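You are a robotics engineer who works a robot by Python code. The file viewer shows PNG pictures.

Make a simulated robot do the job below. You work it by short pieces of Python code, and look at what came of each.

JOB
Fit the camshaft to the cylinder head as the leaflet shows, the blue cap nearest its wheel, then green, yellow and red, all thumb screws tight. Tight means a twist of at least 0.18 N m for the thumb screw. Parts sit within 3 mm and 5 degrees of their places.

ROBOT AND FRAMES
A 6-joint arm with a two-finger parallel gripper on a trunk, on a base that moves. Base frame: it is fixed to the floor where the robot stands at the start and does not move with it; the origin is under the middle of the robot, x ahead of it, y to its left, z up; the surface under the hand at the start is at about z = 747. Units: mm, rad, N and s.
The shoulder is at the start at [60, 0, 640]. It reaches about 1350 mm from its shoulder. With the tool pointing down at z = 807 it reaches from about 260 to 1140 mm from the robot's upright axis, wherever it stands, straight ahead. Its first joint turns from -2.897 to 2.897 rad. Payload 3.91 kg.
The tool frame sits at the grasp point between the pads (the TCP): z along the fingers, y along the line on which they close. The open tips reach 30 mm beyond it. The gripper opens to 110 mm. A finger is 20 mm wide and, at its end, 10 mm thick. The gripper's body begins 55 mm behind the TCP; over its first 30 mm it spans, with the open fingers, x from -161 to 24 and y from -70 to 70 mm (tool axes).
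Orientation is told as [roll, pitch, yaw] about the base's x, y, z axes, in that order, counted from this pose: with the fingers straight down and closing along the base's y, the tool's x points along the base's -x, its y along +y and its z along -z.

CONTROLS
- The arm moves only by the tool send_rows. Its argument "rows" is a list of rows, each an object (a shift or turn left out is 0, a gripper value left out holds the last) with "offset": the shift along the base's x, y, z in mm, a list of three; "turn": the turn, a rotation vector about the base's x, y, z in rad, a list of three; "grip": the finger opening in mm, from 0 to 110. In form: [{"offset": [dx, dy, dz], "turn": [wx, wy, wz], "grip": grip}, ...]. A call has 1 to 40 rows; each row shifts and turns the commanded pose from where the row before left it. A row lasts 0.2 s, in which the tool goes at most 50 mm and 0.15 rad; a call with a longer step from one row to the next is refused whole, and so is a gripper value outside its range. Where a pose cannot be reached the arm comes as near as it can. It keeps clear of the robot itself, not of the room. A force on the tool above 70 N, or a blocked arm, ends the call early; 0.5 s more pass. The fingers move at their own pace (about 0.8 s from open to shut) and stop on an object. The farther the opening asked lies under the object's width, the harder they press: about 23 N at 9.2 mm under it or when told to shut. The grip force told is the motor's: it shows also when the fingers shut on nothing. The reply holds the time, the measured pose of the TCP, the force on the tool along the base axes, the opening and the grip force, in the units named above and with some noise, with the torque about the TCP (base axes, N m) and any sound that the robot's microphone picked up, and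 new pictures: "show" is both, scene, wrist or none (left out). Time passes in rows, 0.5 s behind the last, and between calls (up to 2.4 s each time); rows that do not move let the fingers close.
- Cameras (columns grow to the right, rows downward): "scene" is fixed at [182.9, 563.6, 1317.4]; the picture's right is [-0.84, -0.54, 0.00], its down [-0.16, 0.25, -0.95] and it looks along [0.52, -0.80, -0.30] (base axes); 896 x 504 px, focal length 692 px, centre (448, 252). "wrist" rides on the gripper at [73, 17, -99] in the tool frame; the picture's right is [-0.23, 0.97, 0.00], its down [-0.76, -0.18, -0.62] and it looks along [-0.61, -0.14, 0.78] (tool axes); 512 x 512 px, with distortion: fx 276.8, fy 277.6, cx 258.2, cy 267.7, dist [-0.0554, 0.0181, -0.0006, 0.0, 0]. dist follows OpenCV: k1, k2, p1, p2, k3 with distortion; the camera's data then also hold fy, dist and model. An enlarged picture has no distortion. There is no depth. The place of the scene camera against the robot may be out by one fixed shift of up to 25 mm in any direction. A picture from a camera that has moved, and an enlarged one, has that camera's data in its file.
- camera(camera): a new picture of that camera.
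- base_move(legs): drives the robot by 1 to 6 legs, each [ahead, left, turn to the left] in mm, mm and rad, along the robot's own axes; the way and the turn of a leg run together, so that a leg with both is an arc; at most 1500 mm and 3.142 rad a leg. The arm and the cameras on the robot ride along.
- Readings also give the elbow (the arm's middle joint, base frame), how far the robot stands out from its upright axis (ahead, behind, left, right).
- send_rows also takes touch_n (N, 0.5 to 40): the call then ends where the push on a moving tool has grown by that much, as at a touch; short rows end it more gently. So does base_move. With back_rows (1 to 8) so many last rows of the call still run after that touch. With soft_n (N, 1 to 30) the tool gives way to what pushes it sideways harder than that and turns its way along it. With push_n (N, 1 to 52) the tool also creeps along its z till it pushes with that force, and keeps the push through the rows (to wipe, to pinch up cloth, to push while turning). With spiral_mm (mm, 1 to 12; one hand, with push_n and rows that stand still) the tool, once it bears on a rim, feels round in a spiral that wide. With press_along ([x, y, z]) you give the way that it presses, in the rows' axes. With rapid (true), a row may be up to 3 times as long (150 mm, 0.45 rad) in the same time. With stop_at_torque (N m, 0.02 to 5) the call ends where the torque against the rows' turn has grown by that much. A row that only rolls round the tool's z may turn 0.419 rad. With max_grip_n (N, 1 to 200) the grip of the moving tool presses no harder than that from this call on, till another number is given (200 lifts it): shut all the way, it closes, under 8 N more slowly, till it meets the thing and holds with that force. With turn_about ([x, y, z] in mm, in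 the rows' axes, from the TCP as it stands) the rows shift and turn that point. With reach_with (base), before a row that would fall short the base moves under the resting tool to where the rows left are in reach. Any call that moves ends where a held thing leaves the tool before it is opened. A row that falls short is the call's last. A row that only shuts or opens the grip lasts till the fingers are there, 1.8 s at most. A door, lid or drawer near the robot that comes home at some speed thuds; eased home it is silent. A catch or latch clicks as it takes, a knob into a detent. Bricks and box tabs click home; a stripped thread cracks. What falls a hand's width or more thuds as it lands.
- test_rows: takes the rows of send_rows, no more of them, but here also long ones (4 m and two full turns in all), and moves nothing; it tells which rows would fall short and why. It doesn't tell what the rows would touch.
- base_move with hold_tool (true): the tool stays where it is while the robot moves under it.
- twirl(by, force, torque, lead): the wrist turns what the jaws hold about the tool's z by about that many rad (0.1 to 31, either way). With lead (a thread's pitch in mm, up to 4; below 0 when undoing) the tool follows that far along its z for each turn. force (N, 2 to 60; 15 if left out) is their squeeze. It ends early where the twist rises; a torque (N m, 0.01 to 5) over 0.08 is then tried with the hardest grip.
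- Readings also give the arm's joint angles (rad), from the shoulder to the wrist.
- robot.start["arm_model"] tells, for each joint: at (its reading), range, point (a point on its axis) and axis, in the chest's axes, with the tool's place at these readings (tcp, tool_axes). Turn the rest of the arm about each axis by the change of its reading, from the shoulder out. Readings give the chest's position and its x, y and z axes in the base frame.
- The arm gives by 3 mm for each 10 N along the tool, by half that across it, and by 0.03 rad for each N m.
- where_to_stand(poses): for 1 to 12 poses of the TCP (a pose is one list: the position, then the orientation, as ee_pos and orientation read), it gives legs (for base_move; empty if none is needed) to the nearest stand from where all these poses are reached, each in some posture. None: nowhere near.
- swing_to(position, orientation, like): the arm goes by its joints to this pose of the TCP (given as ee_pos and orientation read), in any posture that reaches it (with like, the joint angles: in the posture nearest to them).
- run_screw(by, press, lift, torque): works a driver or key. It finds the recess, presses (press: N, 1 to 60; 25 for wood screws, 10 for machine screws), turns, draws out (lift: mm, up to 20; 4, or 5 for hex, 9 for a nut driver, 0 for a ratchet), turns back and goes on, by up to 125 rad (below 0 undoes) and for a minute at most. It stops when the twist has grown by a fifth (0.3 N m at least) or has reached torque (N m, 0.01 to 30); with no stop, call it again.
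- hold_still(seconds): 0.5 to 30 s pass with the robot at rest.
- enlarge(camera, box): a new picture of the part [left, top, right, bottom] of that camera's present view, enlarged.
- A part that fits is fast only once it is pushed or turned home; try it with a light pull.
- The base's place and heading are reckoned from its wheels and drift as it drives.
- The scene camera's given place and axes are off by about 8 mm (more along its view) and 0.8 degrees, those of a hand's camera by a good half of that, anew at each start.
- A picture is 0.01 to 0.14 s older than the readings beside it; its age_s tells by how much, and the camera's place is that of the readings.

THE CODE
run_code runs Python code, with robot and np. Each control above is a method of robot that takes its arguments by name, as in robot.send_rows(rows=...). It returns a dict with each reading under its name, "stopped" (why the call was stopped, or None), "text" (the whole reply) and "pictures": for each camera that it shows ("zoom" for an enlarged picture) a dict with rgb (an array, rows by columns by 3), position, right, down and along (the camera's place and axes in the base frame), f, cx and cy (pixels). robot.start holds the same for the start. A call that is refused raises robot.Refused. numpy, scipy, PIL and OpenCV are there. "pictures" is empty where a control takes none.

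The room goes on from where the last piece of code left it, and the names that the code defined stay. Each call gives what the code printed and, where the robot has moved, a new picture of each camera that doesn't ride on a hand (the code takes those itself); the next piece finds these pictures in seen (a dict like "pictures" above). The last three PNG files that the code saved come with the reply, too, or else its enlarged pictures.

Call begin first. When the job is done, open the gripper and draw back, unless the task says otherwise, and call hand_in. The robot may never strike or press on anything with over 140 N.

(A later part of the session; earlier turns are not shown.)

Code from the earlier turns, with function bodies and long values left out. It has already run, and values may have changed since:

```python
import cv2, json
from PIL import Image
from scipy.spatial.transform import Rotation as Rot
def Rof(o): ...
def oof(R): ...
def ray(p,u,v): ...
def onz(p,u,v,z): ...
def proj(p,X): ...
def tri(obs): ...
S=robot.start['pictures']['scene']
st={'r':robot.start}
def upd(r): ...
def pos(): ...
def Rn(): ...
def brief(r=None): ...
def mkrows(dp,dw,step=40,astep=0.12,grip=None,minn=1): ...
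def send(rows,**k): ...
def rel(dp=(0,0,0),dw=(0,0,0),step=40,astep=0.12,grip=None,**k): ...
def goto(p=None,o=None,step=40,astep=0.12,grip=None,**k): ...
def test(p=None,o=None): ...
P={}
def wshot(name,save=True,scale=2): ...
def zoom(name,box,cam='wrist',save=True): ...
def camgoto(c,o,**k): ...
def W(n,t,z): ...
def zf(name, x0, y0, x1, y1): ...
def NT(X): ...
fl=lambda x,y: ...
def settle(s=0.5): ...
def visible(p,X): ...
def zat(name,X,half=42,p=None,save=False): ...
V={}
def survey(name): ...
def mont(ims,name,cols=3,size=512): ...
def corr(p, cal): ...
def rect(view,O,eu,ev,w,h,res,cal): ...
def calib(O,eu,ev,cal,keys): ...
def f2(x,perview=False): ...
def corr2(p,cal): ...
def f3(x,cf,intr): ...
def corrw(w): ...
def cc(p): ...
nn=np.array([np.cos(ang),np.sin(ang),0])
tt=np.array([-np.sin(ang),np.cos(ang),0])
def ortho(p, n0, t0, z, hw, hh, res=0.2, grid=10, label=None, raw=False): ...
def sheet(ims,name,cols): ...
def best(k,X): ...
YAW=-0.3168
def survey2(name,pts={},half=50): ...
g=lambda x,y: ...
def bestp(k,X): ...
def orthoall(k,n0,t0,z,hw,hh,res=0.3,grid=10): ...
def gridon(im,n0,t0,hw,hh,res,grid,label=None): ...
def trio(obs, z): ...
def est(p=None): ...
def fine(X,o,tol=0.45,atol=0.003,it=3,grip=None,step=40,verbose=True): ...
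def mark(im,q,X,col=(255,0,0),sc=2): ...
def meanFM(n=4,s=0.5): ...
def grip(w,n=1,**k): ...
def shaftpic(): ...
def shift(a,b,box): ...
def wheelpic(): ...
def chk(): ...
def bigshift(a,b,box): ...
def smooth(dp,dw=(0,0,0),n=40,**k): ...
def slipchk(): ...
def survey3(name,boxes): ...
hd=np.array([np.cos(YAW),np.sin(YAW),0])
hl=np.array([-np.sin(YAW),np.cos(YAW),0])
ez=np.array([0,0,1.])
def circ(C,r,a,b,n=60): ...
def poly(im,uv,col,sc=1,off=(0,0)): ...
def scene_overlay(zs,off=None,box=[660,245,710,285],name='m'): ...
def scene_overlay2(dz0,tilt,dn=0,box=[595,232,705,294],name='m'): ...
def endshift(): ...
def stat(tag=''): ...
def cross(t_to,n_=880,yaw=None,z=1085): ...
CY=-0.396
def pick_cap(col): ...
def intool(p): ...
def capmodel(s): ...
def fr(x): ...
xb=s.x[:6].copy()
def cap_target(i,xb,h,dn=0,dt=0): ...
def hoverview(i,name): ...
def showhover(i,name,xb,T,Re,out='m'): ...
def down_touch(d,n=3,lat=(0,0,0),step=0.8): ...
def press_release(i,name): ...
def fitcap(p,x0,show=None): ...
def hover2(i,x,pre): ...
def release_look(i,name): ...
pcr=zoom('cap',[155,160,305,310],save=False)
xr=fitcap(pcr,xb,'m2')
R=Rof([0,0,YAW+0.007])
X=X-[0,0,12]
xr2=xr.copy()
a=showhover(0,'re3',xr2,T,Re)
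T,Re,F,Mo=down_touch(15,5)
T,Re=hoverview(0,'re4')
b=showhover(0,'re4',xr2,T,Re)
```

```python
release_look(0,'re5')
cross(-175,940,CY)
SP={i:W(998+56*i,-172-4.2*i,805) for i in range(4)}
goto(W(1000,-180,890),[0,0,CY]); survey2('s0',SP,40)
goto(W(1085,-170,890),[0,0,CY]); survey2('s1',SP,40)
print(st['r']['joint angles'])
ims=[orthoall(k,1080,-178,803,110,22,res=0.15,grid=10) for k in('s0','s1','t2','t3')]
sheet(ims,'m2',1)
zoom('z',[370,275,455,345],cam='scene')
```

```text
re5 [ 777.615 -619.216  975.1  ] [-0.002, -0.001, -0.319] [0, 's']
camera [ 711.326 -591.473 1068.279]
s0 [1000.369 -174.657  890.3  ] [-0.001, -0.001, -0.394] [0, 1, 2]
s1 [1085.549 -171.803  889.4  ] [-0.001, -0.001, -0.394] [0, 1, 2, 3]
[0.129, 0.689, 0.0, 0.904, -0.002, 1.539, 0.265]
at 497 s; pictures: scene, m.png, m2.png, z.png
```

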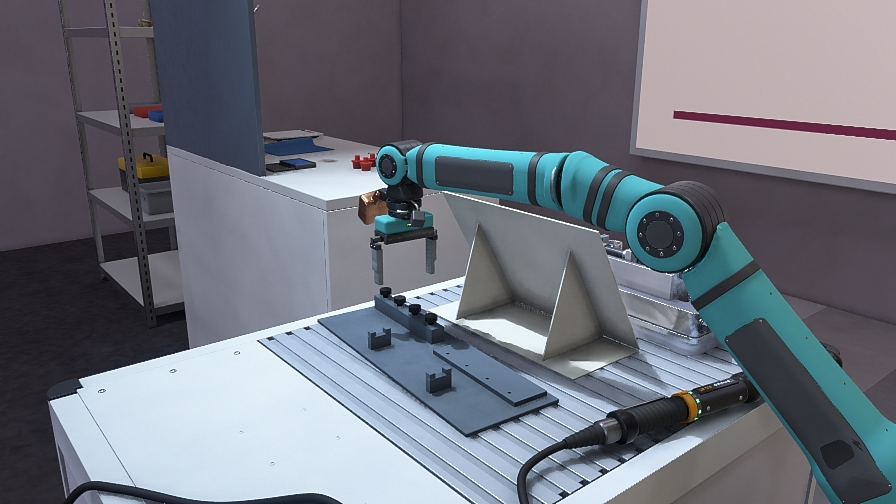

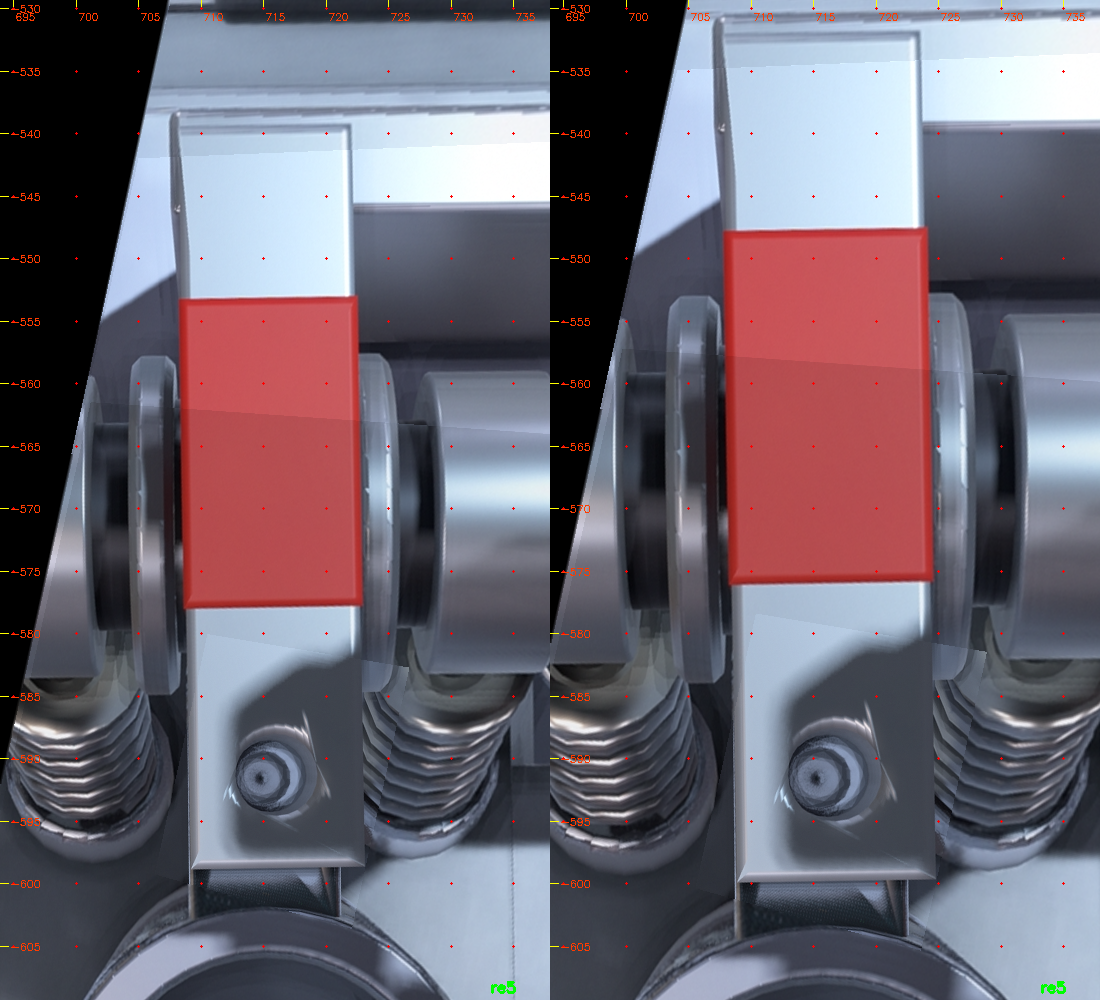

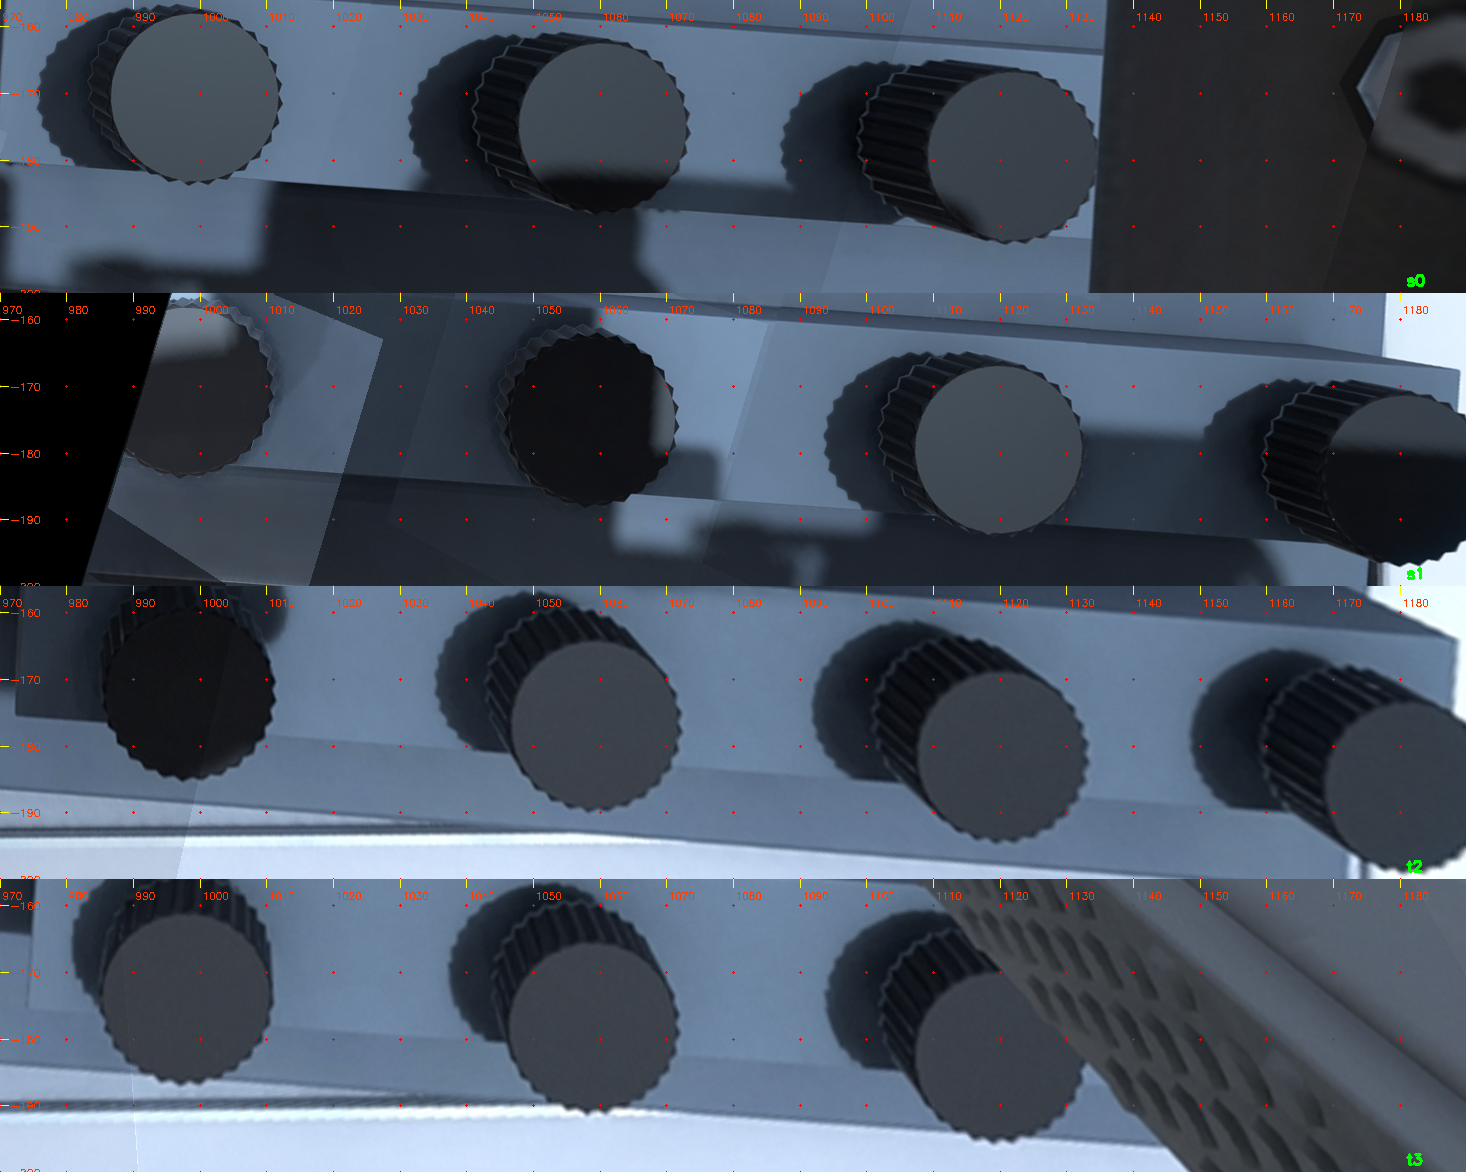

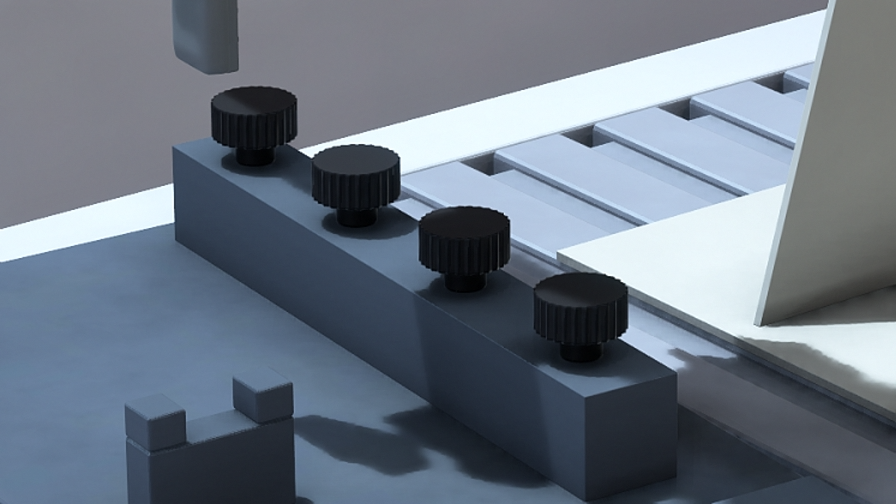

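```python
ob={'s0':[(999.4,-170.7),(1060.5,-175.2),(1122.0,-179.6)],'s1':[(997.8,-171),(1058.9,-175),(1120,-179.6),(1181.3,-184)],'t2':[(998.3,-172.3),(1059.3,-177),(1120.4,-181.5),(1181.5,-186)],'t3':[(998.1,-174),(1059.2,-178.4),(1120.1,-182.7)]}
for i in range(3): print(trio([(k,*ob[k][i]) for k in ob],803))
zt=807.0
def reproj(k,n,t,z):
    o=cc(V[k]['raw'])['position']; d=W(n,t,803)-o; return NT(o+d*(z-o[2])/d[2])
SC=[np.mean([reproj(k,*ob[k][i],zt) for k in ob if i<len(ob[k])],0) for i in range(4)]; print(np.array(SC))
X=W(*SC[0]); zs_=P['z']; print([(proj(zs_,X+e)[0]-proj(zs_,X)[0]) for e in(nn,tt,ez)])
```

```text
(array([ 998.049, -170.238,  807.847]), [0.42, 0.39, 0.41, 0.75])
(array([1057.511, -174.38 ,  808.221]), [0.49, 0.52, 0.22, 0.72])
(array([1116.821, -178.581,  808.565]), [0.37, 0.27, 0.11, 0.51])
[[ 998.097 -170.568  807.   ]
 [1057.944 -174.88   807.   ]
 [1117.866 -179.24   807.   ]
 [1177.738 -183.378  807.   ]]
[array([-2.228, -1.081]), array([-2.923,  0.861]), array([-0.024, -3.418])]
at 497 s; pictures: none, as the robot has not moved
```

```python
SCW=[W(998.0,-170.3,808),W(1057.7,-174.5,808),W(1117.3,-178.8,808),W(1177.0,-182.9,808)]
def pick_screw(j,name):
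    C=SCW[j]-Rof([0,0,CY])@np.array([0,0.8,0])
    goto(C+[0,0,62],[0,0,CY],grip=38)
    fine(C+[0,0,42],[0,0,CY],it=1)
    r=rel([0,0,-22],step=8,touch_n=5)
    if r['stopped']: return False
    fine(C+[0,0,20],[0,0,CY],it=2,tol=0.5)
    survey3(name+'_open',[[160,140,320,300]])
    grip(0,2); F,Mo=meanFM(2); Tg,Rg=est(); print('closed',NT(Tg),oof(Rg),NT(F),NT(Mo),st['r']['grip_width'])
    survey3(name+'_closed',[[160,140,320,300]])
    r=rel([0,0,45],step=4,touch_n=8); F,Mo=meanFM(1); print('up',NT(pos()),NT(F),NT(Mo),st['r']['grip_width'])
    survey3(name+'_up',[[160,140,320,300]])
    sheet([V[name+'_'+k]['tiles'][0]['rgb'] for k in('open','closed','up')],'m',3)
    return not r['stopped']
pick_screw(0,'sc0')
u,v=proj(S,pos()-[0,0,40])[0]; zoom('z',[u-40,v-22,u+40,v+28],cam='scene')
X=pos()-[0,0,40]; zs_=P['z']; print([(proj(zs_,X+e)[0]-proj(zs_,X)[0]) for e in(nn,tt,ez)])
```

```text
fine it 1 at [ 999.075 -171.711  848.919] err [ 1.131 -0.613 -1.081] rot err [ 0.243 -1.232 -7.633] F [0.05, -0.09, 0.19] M [0.02, -0.02, 0.0]
fine it 2 at [ 998.466 -171.577  827.541] err [ 0.522 -0.479 -0.459] rot err [-0.2    1.323  1.227] F [0.0, 0.09, -0.19] M [0.01, 0.01, 0.02]
closed [ 996.882 -171.11   827.581] [-0.002  0.003 -0.395] [ 0.112 -0.532  0.12 ] [-0.025  0.013 -0.005] 24.6
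up [ 996.468 -172.176  874.4  ] [-0.179 -0.377 -0.13 ] [ 0.019 -0.025  0.   ] 24.6
[array([-3.145, -1.45 ]), array([-4.113,  1.155]), array([-0.031, -4.844])]
at 510 s; pictures: scene, m.png, z.png
```

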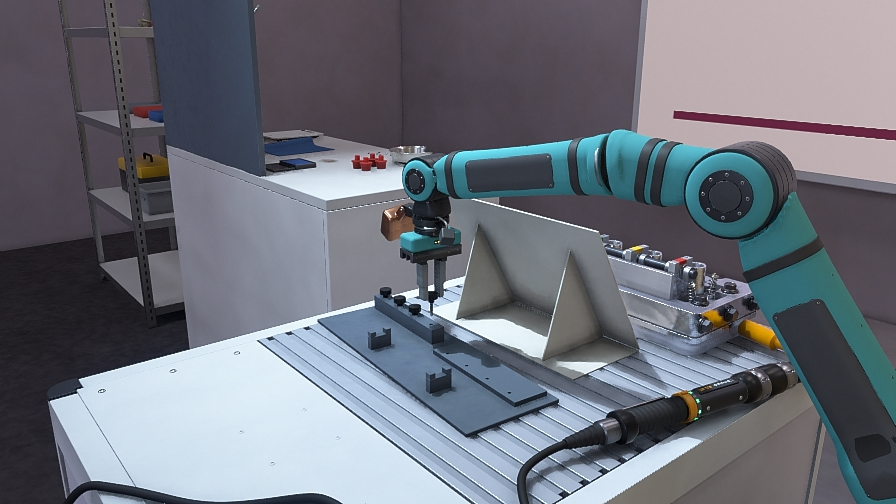

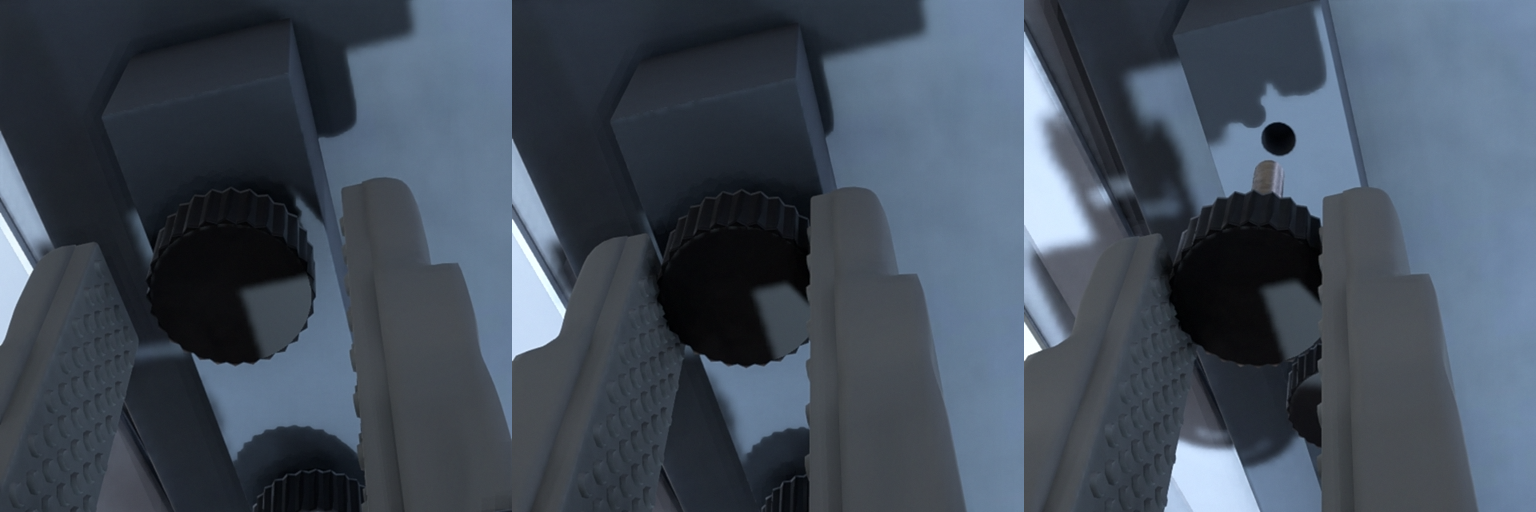

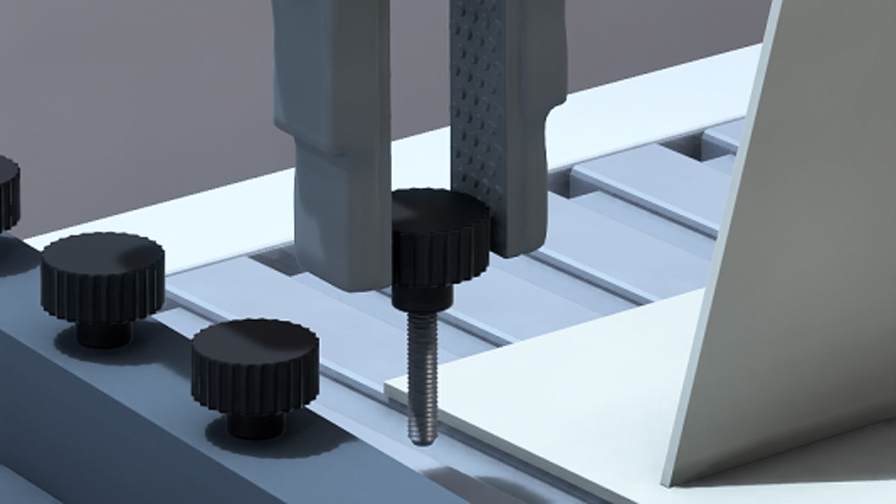

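```python
def screw_overlay(p,hx,hy,hz,tx,ty,name='m',sc=2.5):
    q=intool(p); im=cv2.resize(p['rgb'],None,fx=sc,fy=sc,interpolation=cv2.INTER_CUBIC); im=np.clip(255*(im/255.)**0.55,0,255).astype(np.uint8)
    ex,ey=np.eye(3)[0],np.eye(3)[1]
    H_=np.array([hx,hy,hz]); Tp=np.array([tx,ty,hz+48])
    poly(im,proj(q,circ(H_,12.6,ex,ey)),(0,255,0),sc)
    poly(im,proj(q,circ(H_+(Tp-H_)*11.8/48,12.6,ex,ey)),(255,255,0),sc)
    poly(im,proj(q,circ(Tp-[0,0,0.8],2.9,ex,ey)),(255,0,0),sc)
    Image.fromarray(im).save(name+'.png')
ps=zoom('scr',[190,170,280,260],save=False)
screw_overlay(ps,-0.9,1.0,19.7,-0.9,1.0)
```

```text
at 510 s; pictures: m.png
```

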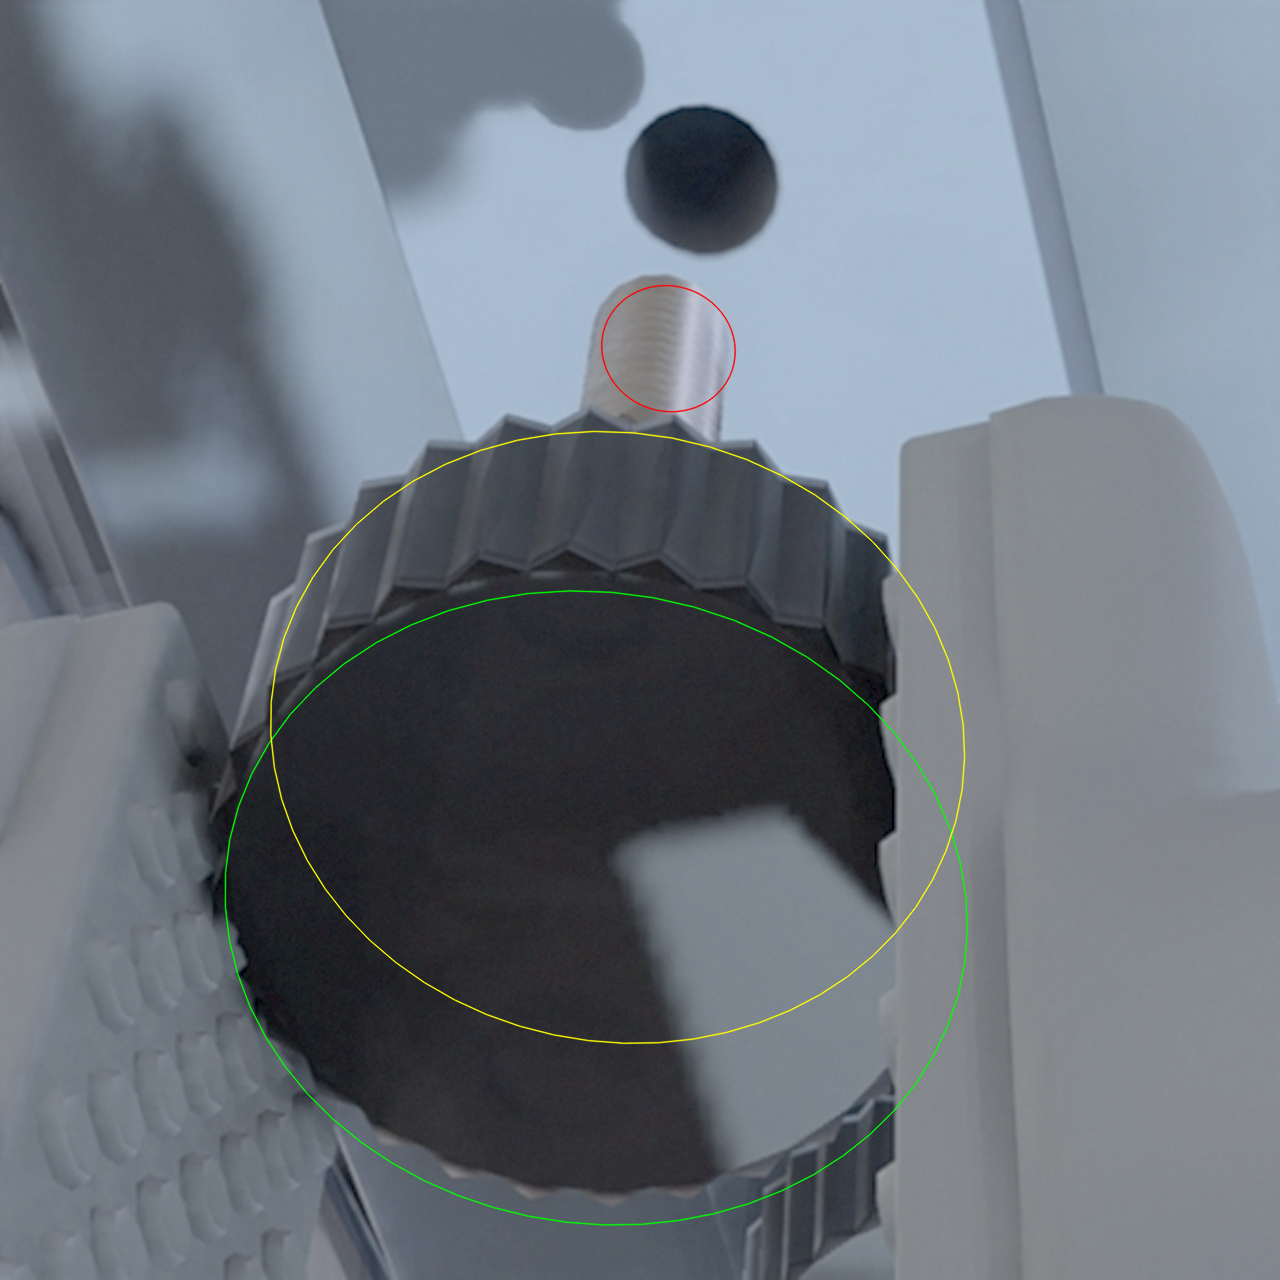

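```python
CH=[W(716.0,-591.3,914.4),W(818.9,-590.2,914.4),W(920.5,-588.6,914.4),W(1022.7,-588.2,914.4)]
def carry_screw(i,tip):
    T=NT(pos()); goto(W(min(T[0],950),T[1],T[2]+10)); goto(W(min(T[0],950),T[1],1110)); goto(W(min(930,NT(CH[i])[0]),-589,1110),[0,0,YAW])
    R=Rof([0,0,YAW]); X=CH[i]+ez*14-R@tip; goto(X+[0,0,25],R); fine(X,R,it=1)
def screwview(i,name,tip):
    settle(); p=wshot(name,save=False); V[name]={'raw':p,'tiles':[zoom('_t',[190,160,290,260],save=False)],'holes':{}}
    T,Re=est(p); tp=T+Re@tip; n0,t0,_=NT(CH[i]); res=0.04; hw,hh=14,12
    im=orthoall(name,n0+3,t0,914.4,hw,hh,res=res,grid=2)
    px=lambda X:np.c_[(NT(X)[:,0]-n0-3+hw)/res-.5,(t0+hh-NT(X)[:,1])/res-.5]
    poly(im,px(circ(tp,2.9,hd,hl)),(0,255,0)); print(name,'T',NT(T),oof(Re),'tip',NT(tp))
    return im,T,Re
tip0=np.array([-0.3,0.9,67.7])
carry_screw(3,tip0)
im,T,Re=screwview(3,'sv1',tip0); sheet([im,cv2.resize(V['sv1']['tiles'][0]['rgb'],(600,600),interpolation=cv2.INTER_CUBIC)],'m',2)
```

```text
fine it 1 at [1022.333 -588.484  996.199] err [-0.075  0.619  0.099] rot err [ 4.749  0.302 -0.474] F [-0.15, 0.28, -0.19] M [0.01, -0.01, -0.03]
sv1 T [1022.341 -588.488  996.305] [ 0.004  0.002 -0.317] tip [1022.516 -587.292  928.609]
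at 521 s; pictures: scene, m.png
```

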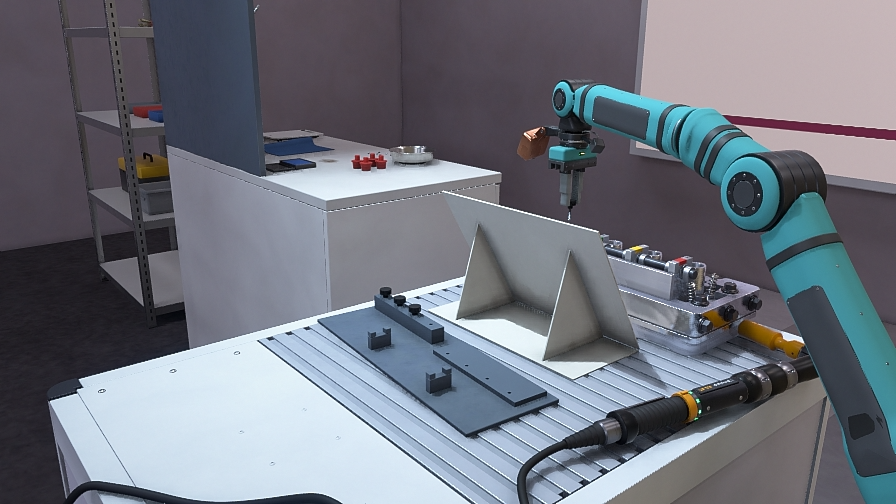

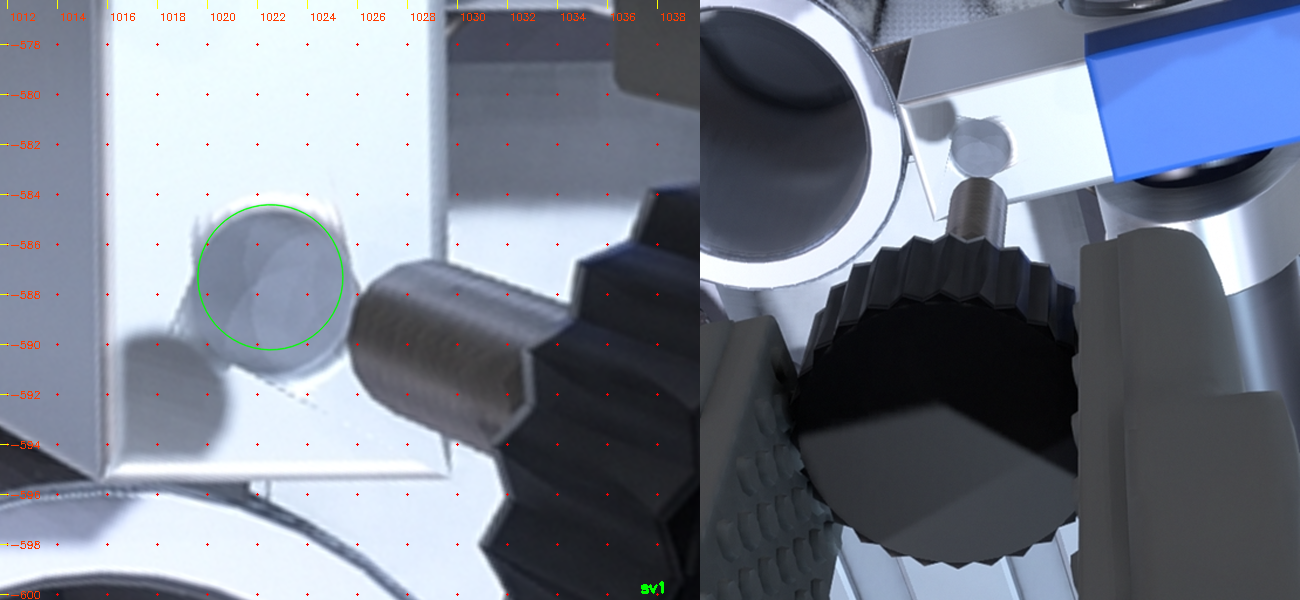

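```python
rel(W(0.2,-0.5,-10),step=2); settle(); T,Re=est(); print(NT(T+Re@tip0))
T,Re,F,Mo=down_touch(32,3,step=0.9); print('tip',NT(T+Re@tip0))
im,T,Re=screwview(3,'sv2',tip0); sheet([im,cv2.resize(V['sv2']['tiles'][0]['rgb'],(600,600),interpolation=cv2.INTER_CUBIC)],'m',2)
```

```text
[1023.601 -588.285  918.848]
touch: stopped in row 32: the force on the tool changed by as much as was asked; the commanded pose now lies on the row's line, as far along as the tool got T [1023.039 -589.893  959.404] [ 0.005  0.004 -0.318] F [-1.558  0.565  0.095] M [ 0.012  0.089 -0.015]
tip [1023.058 -588.634  891.709]
sv2 T [1023.1   -589.879  959.466] [ 0.005  0.003 -0.318] tip [1023.194 -588.621  891.772]
at 531 s; pictures: scene, m.png
```

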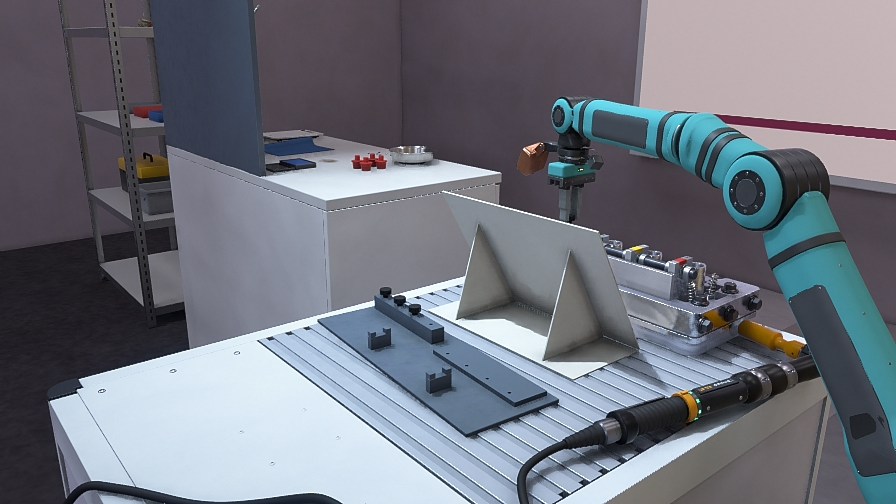

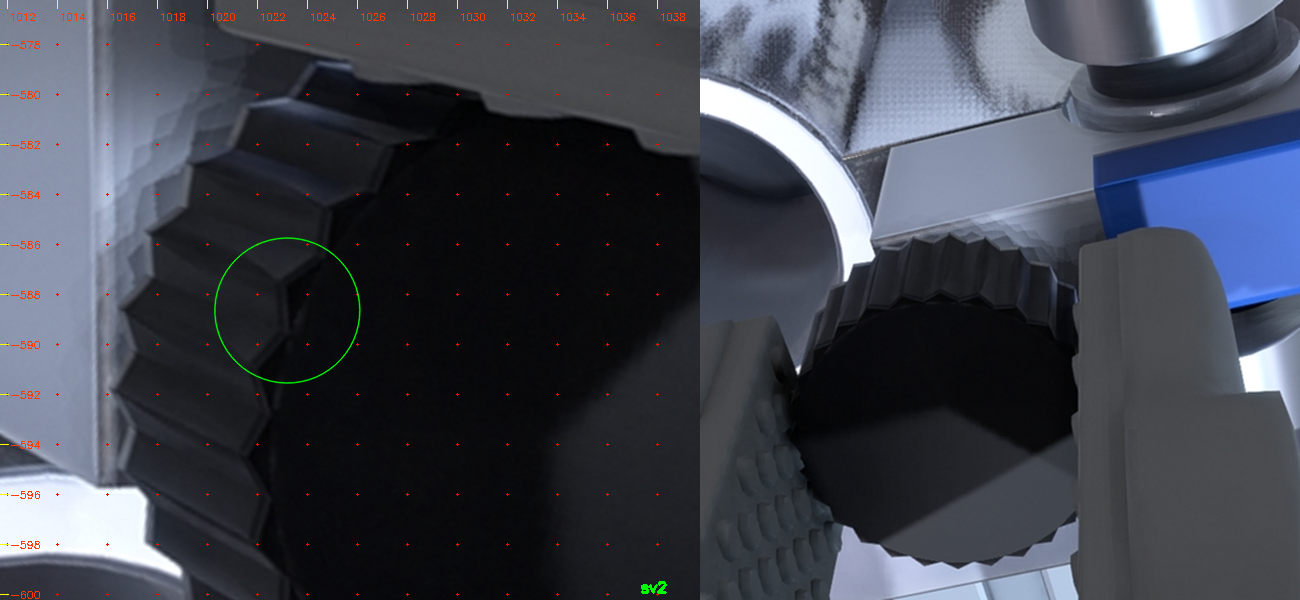

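```python
rel(W(-0.3,0.1,-1.3),step=0.7); F,Mo=meanFM(1); print(NT(est()[0]),NT(F),NT(Mo))
r=send([{'offset':[0,0,-0.024],'turn':[0,0,-0.15]}]*19,stop_at_torque=0.15); print(r['text'])
F,Mo=meanFM(2); print(NT(est()[0]),NT(F),NT(Mo))
def hp(name='m'):
    p=zoom('_h',[170,150,310,290],save=False); Image.fromarray(cv2.resize(p['rgb'],(768,768),interpolation=cv2.INTER_CUBIC)).save(name+'.png')
hp()
```

```text
[1022.706 -589.179  957.586] [-1.451  3.289  0.93 ] [ 0.101  0.045 -0.02 ]
clock: 536.5
ee_pos: [780.2, -884.8, 958.0]
orientation: [0.0, -0.001, 3.123]
wrist_force: [-2.8, 5.3, -2.8]
moment: [0.2, 0.08, 0.05]
grip_width: 24.6
grasp_force: 23.1
joint angles: [0.578, 0.579, 0.0, 0.972, 0.0, 1.587, 2.581]
elbow: [317.2, -584.3, 1109.2]
joints allow a turn about the tool's z of: [0.349, -5.585]
robot x, y, heading: [-47.0, -385.3, 0.004]
stands out: [927.0, 305.0, 305.0, 559.0]
chest position: [16.6, -385.8, 637.9]
chest axes: [[1.0, -0.0008, -0.0049], [0.0008, 1.0, 0.0022], [0.0049, -0.0022, 1.0]]
[1021.817 -588.885  957.551] [-3.243  5.326 -2.585] [0.178 0.113 0.045]
at 537 s; pictures: scene, m.png
```

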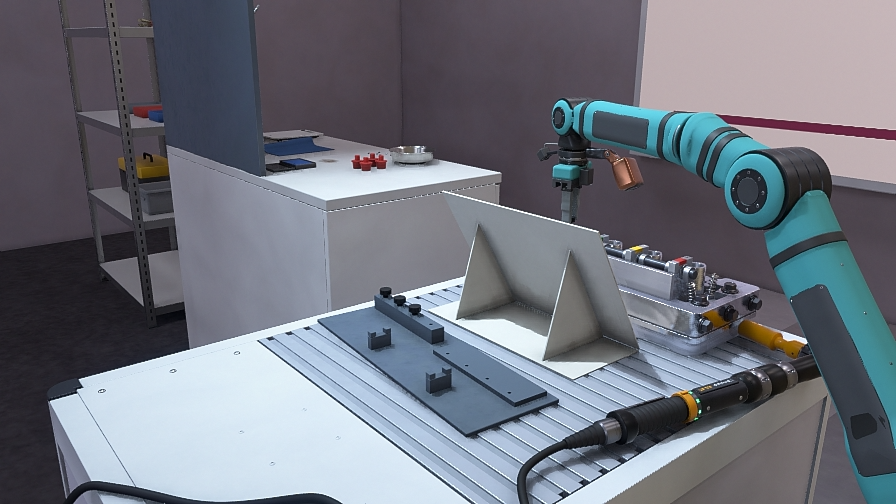

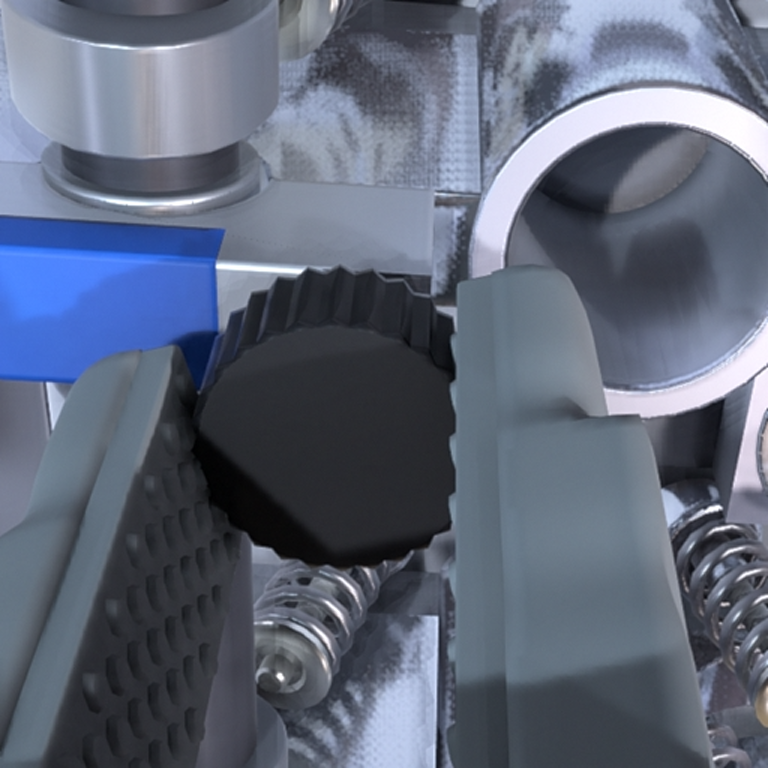

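```python
rel(np.array([F[0],F[1],0])*0.15+[0,0,-0.5]); F,Mo=meanFM(2); print(NT(est()[0]),NT(F),NT(Mo))
r=upd(robot.twirl(by=15,force=15,torque=0.24,lead=1.0)); print(r['text'])
settle(); print(NT(est()[0])); hp()
```

```text
[1021.756 -588.822  957.577] [-1.9    1.701 -2.73 ] [0.158 0.111 0.   ]
clock: 592.4
ee_pos: [781.1, -885.8, 956.5]
orientation: [0.003, -0.016, -2.472]
wrist_force: [-0.2, 0.1, -1.0]
mean force: [-0.35, 0.07, -0.49]
moment: [0.01, 0.01, 0.01]
grip_width: 38.8
grasp_force: 0.1
joint angles: [0.574, 0.581, 0.0, 0.969, -0.016, 1.588, 1.895]
elbow: [320.7, -583.0, 1109.7]
robot x, y, heading: [-47.0, -385.3, 0.002]
stands out: [923.0, 305.0, 305.0, 618.0]
chest position: [16.6, -386.1, 637.9]
chest axes: [[1.0, -0.0009, -0.0049], [0.0009, 1.0, 0.0026], [0.0049, -0.0026, 1.0]]
fingers rolled: 14.992
strokes: 6
[1023.187 -588.901  956.604]
at 593 s; pictures: scene, m.png
```

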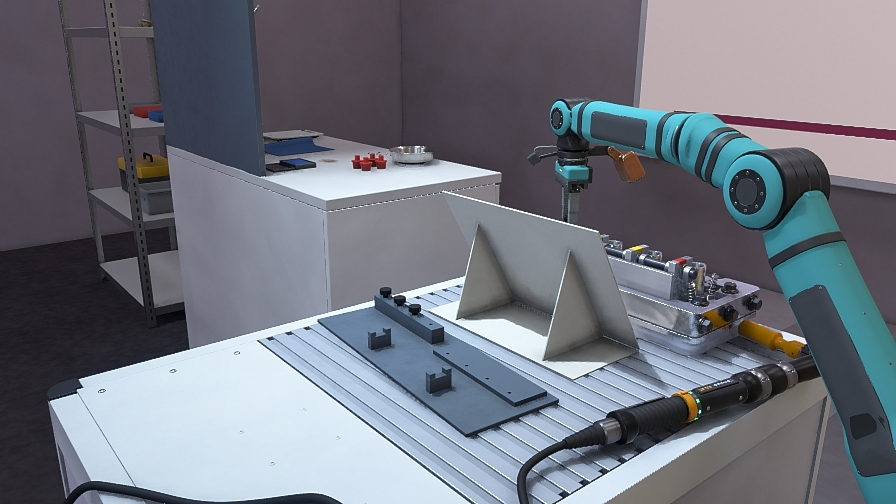

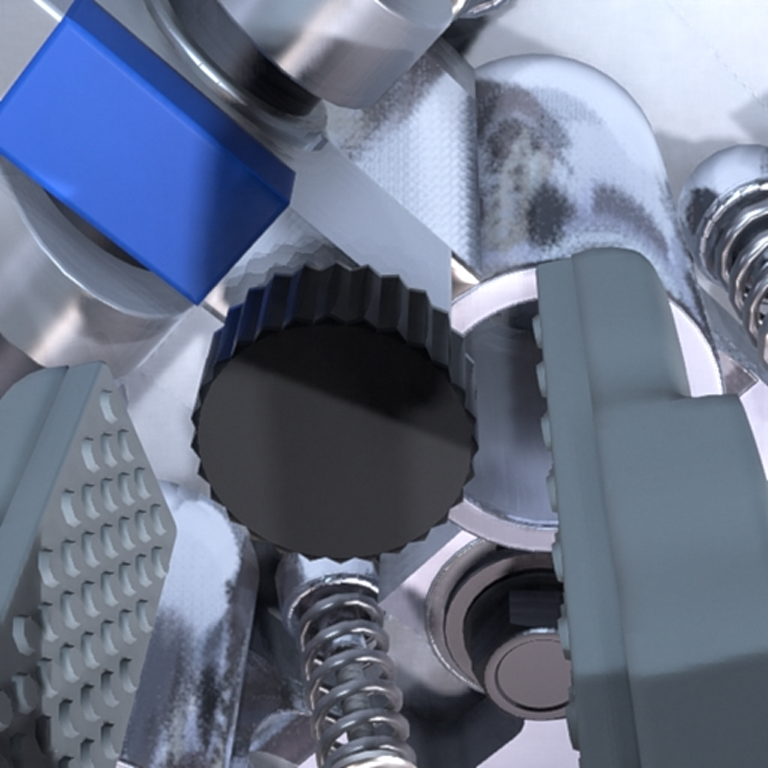

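```python
rel([0,0,-1.5]); 
r=upd(robot.twirl(by=28,force=15,torque=0.24,lead=1.0)); print(r['text'])
settle(); print(NT(est()[0])); hp()
```

```text
clock: 635.9
ee_pos: [780.0, -885.6, 955.6]
orientation: [-0.011, -0.015, -0.955]
wrist_force: [-0.1, 0.3, 0.9]
mean force: [-0.48, 0.19, -0.13]
moment: [-0.02, 0.0, -0.01]
grip_width: 39.4
grasp_force: 0.1
joint angles: [0.574, 0.574, 0.0, 0.986, -0.014, 1.567, 0.379]
elbow: [317.2, -581.8, 1115.7]
robot x, y, heading: [-47.0, -385.3, 0.002]
stands out: [940.0, 305.0, 305.0, 655.0]
chest position: [16.6, -386.1, 637.9]
chest axes: [[1.0, -0.0009, -0.0049], [0.0009, 1.0, 0.0026], [0.0049, -0.0026, 1.0]]
fingers rolled: 7.47
strokes: 5
stopped: it turns too hard, or the strokes slip, at about 0.19 N m
[1022.895 -588.566  954.554]
at 636 s; pictures: scene, m.png
```

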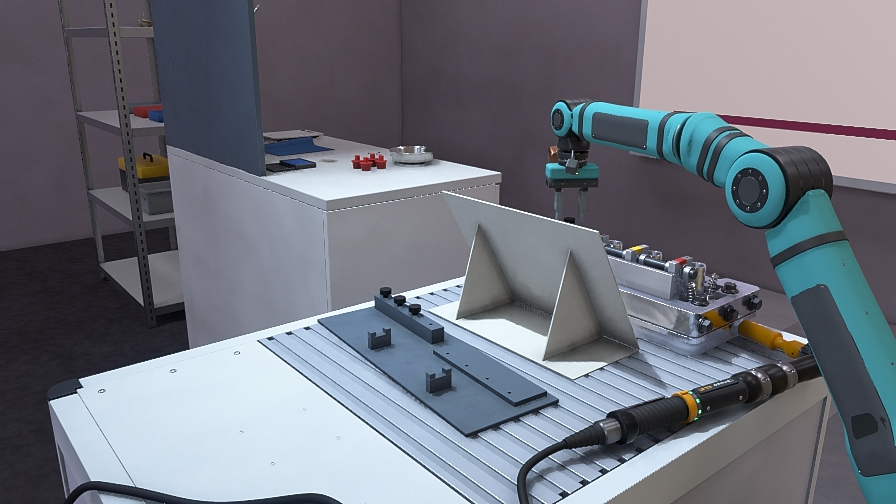

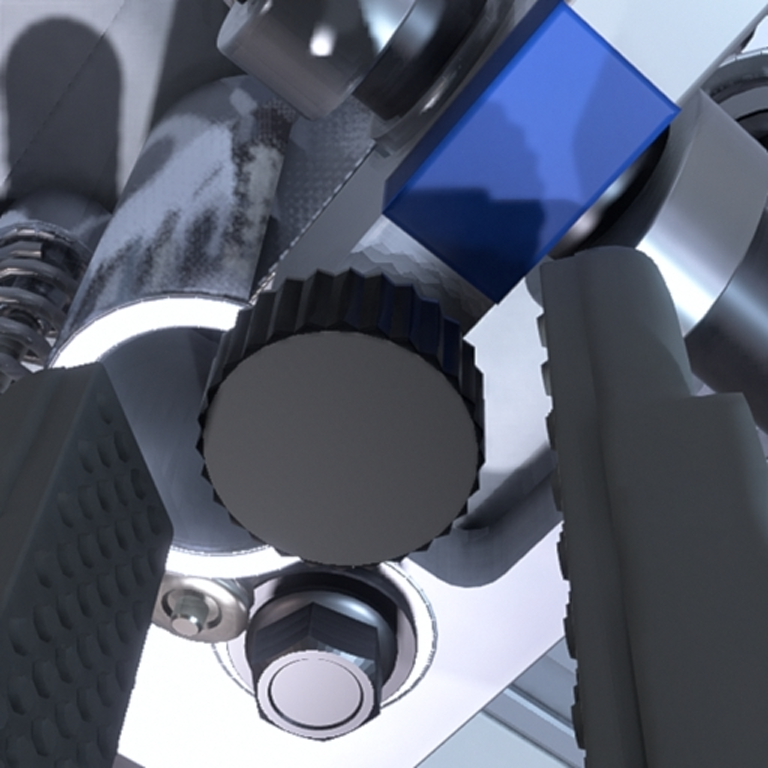

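```python
def Mavg(n=5):
    Ms=[];Fs=[]
    for i in range(n):
        r=settle(0.5); Ms.append(r['moment']); Fs.append(r['mean force'])
    return np.mean(Fs,0),np.mean(Ms,0)
def tighten(i,target=0.26,step=0.04,maxn=14):
    F0,M0=Mavg(4); print('zero',F0,M0)
    send([{'grip':0}]+[{'offset':[0,0,0]}]*3,max_grip_n=200); F,Mo=Mavg(2); print('closed',st['r']['grip_width'],st['r']['grasp_force'],F,Mo)
    if np.linalg.norm(F[:2])>2.5: rel(np.array([F[0],F[1],0])*0.15)
    y0=st['r']['orientation'][2]; best=0; out=[]
    for k in range(maxn):
        send([{'turn':[0,0,-step/2]}]*2); F,Mo=Mavg(3); out.append(Mo[2])
        print(k,'turned',round((y0-st['r']['orientation'][2]+np.pi)%(2*np.pi)-np.pi,3),'Mz',round(Mo[2],3),'F',F.round(1))
        if Mo[2]>target: break
    return out
a=zoom('_h',[170,150,310,290],save=False)['rgb']
tighten(3)
b=zoom('_h',[170,150,310,290],save=False)['rgb']; sheet([a,b],'m',2)
```

```text
zero [-0.273  0.053 -0.018] [-0.002  0.005 -0.01 ]
closed 24.9 22.8 [-2.205  0.645  1.86 ] [ 0.045 -0.045  0.01 ]
0 turned 0.036 Mz 0.027 F [0.7 2.5 2.7]
1 turned 0.076 Mz 0.06 F [-2.3  1.   2.3]
2 turned 0.115 Mz 0.07 F [-3.1  1.   0.1]
3 turned 0.16 Mz 0.043 F [-2.7  0.7  2. ]
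4 turned 0.198 Mz 0.07 F [-2.7  0.2  2.3]
5 turned 0.235 Mz 0.09 F [-0.   2.   2.7]
6 turned 0.281 Mz 0.077 F [0.4 1.8 2.3]
7 turned 0.316 Mz 0.08 F [0.8 2.8 2.2]
8 turned 0.357 Mz 0.09 F [1.3 2.4 2.1]
9 turned 0.395 Mz 0.08 F [ 4.  -0.   0.4]
10 turned 0.437 Mz 0.08 F [-2.6 -0.1  2.4]
11 turned 0.476 Mz 0.093 F [ 3.  -1.2  0.2]
12 turned 0.517 Mz 0.08 F [ 3.1 -0.4 -0. ]
13 turned 0.56 Mz 0.08 F [0.8 2.9 2.2]
at 672 s; pictures: scene, m.png
```

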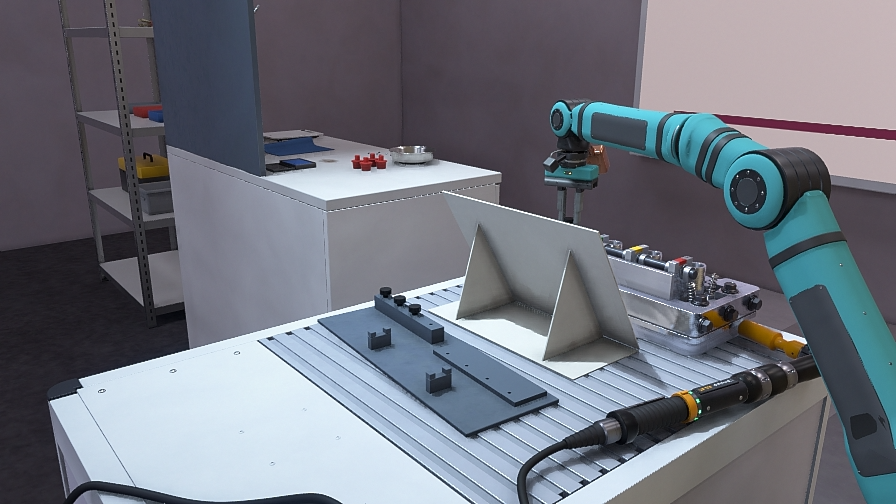

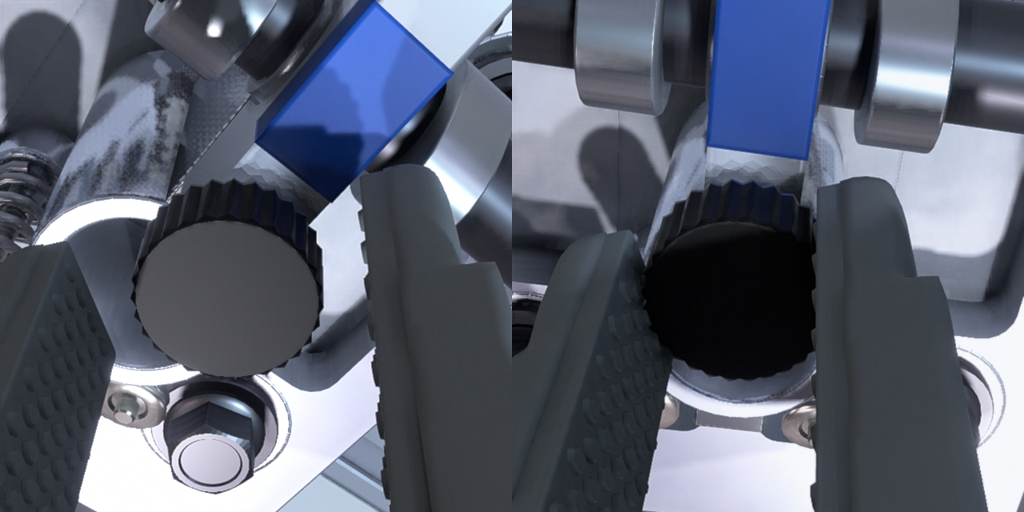

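```python
def knurl():
    im=zoom('_h',[205,190,265,250],save=False)['rgb']; return np.clip(255*(im/255.)**0.5,0,255).astype(np.uint8)[:300]
ims=[knurl()]
for k in range(5):
    r=send([{'turn':[0,0,-0.035]}]*2); print(r['moment'],end=' '); F,Mo=Mavg(2); print(st['r']['orientation'],Mo,F,st['r']['grip_width'],st['r']['grasp_force']); ims.append(knurl())
sheet(ims,'m',2)
```

```text
[0.07, -0.03, 0.16] [-0.007, -0.01, -1.584] [ 0.125 -0.125  0.09 ] [1.45  2.3   2.435] 24.6 23.3
[0.06, -0.23, 0.13] [-0.005, -0.013, -1.653] [ 0.025 -0.245  0.055] [3.52 0.24 2.53] 24.7 23.4
[0.02, -0.06, 0.12] [-0.011, -0.007, -1.721] [ 0.035 -0.035  0.05 ] [ 1.94   2.785 -0.08 ] 24.6 23.4
[0.07, -0.23, 0.16] [-0.008, -0.011, -1.794] [ 0.06  -0.195  0.08 ] [0.87 2.38 0.24] 24.6 23.4
[-0.01, -0.06, 0.13] [-0.006, -0.013, -1.862] [-0.03 -0.1   0.05] [0.615 2.03  0.195] 24.6 23.1
at 681 s; pictures: scene, m.png
```

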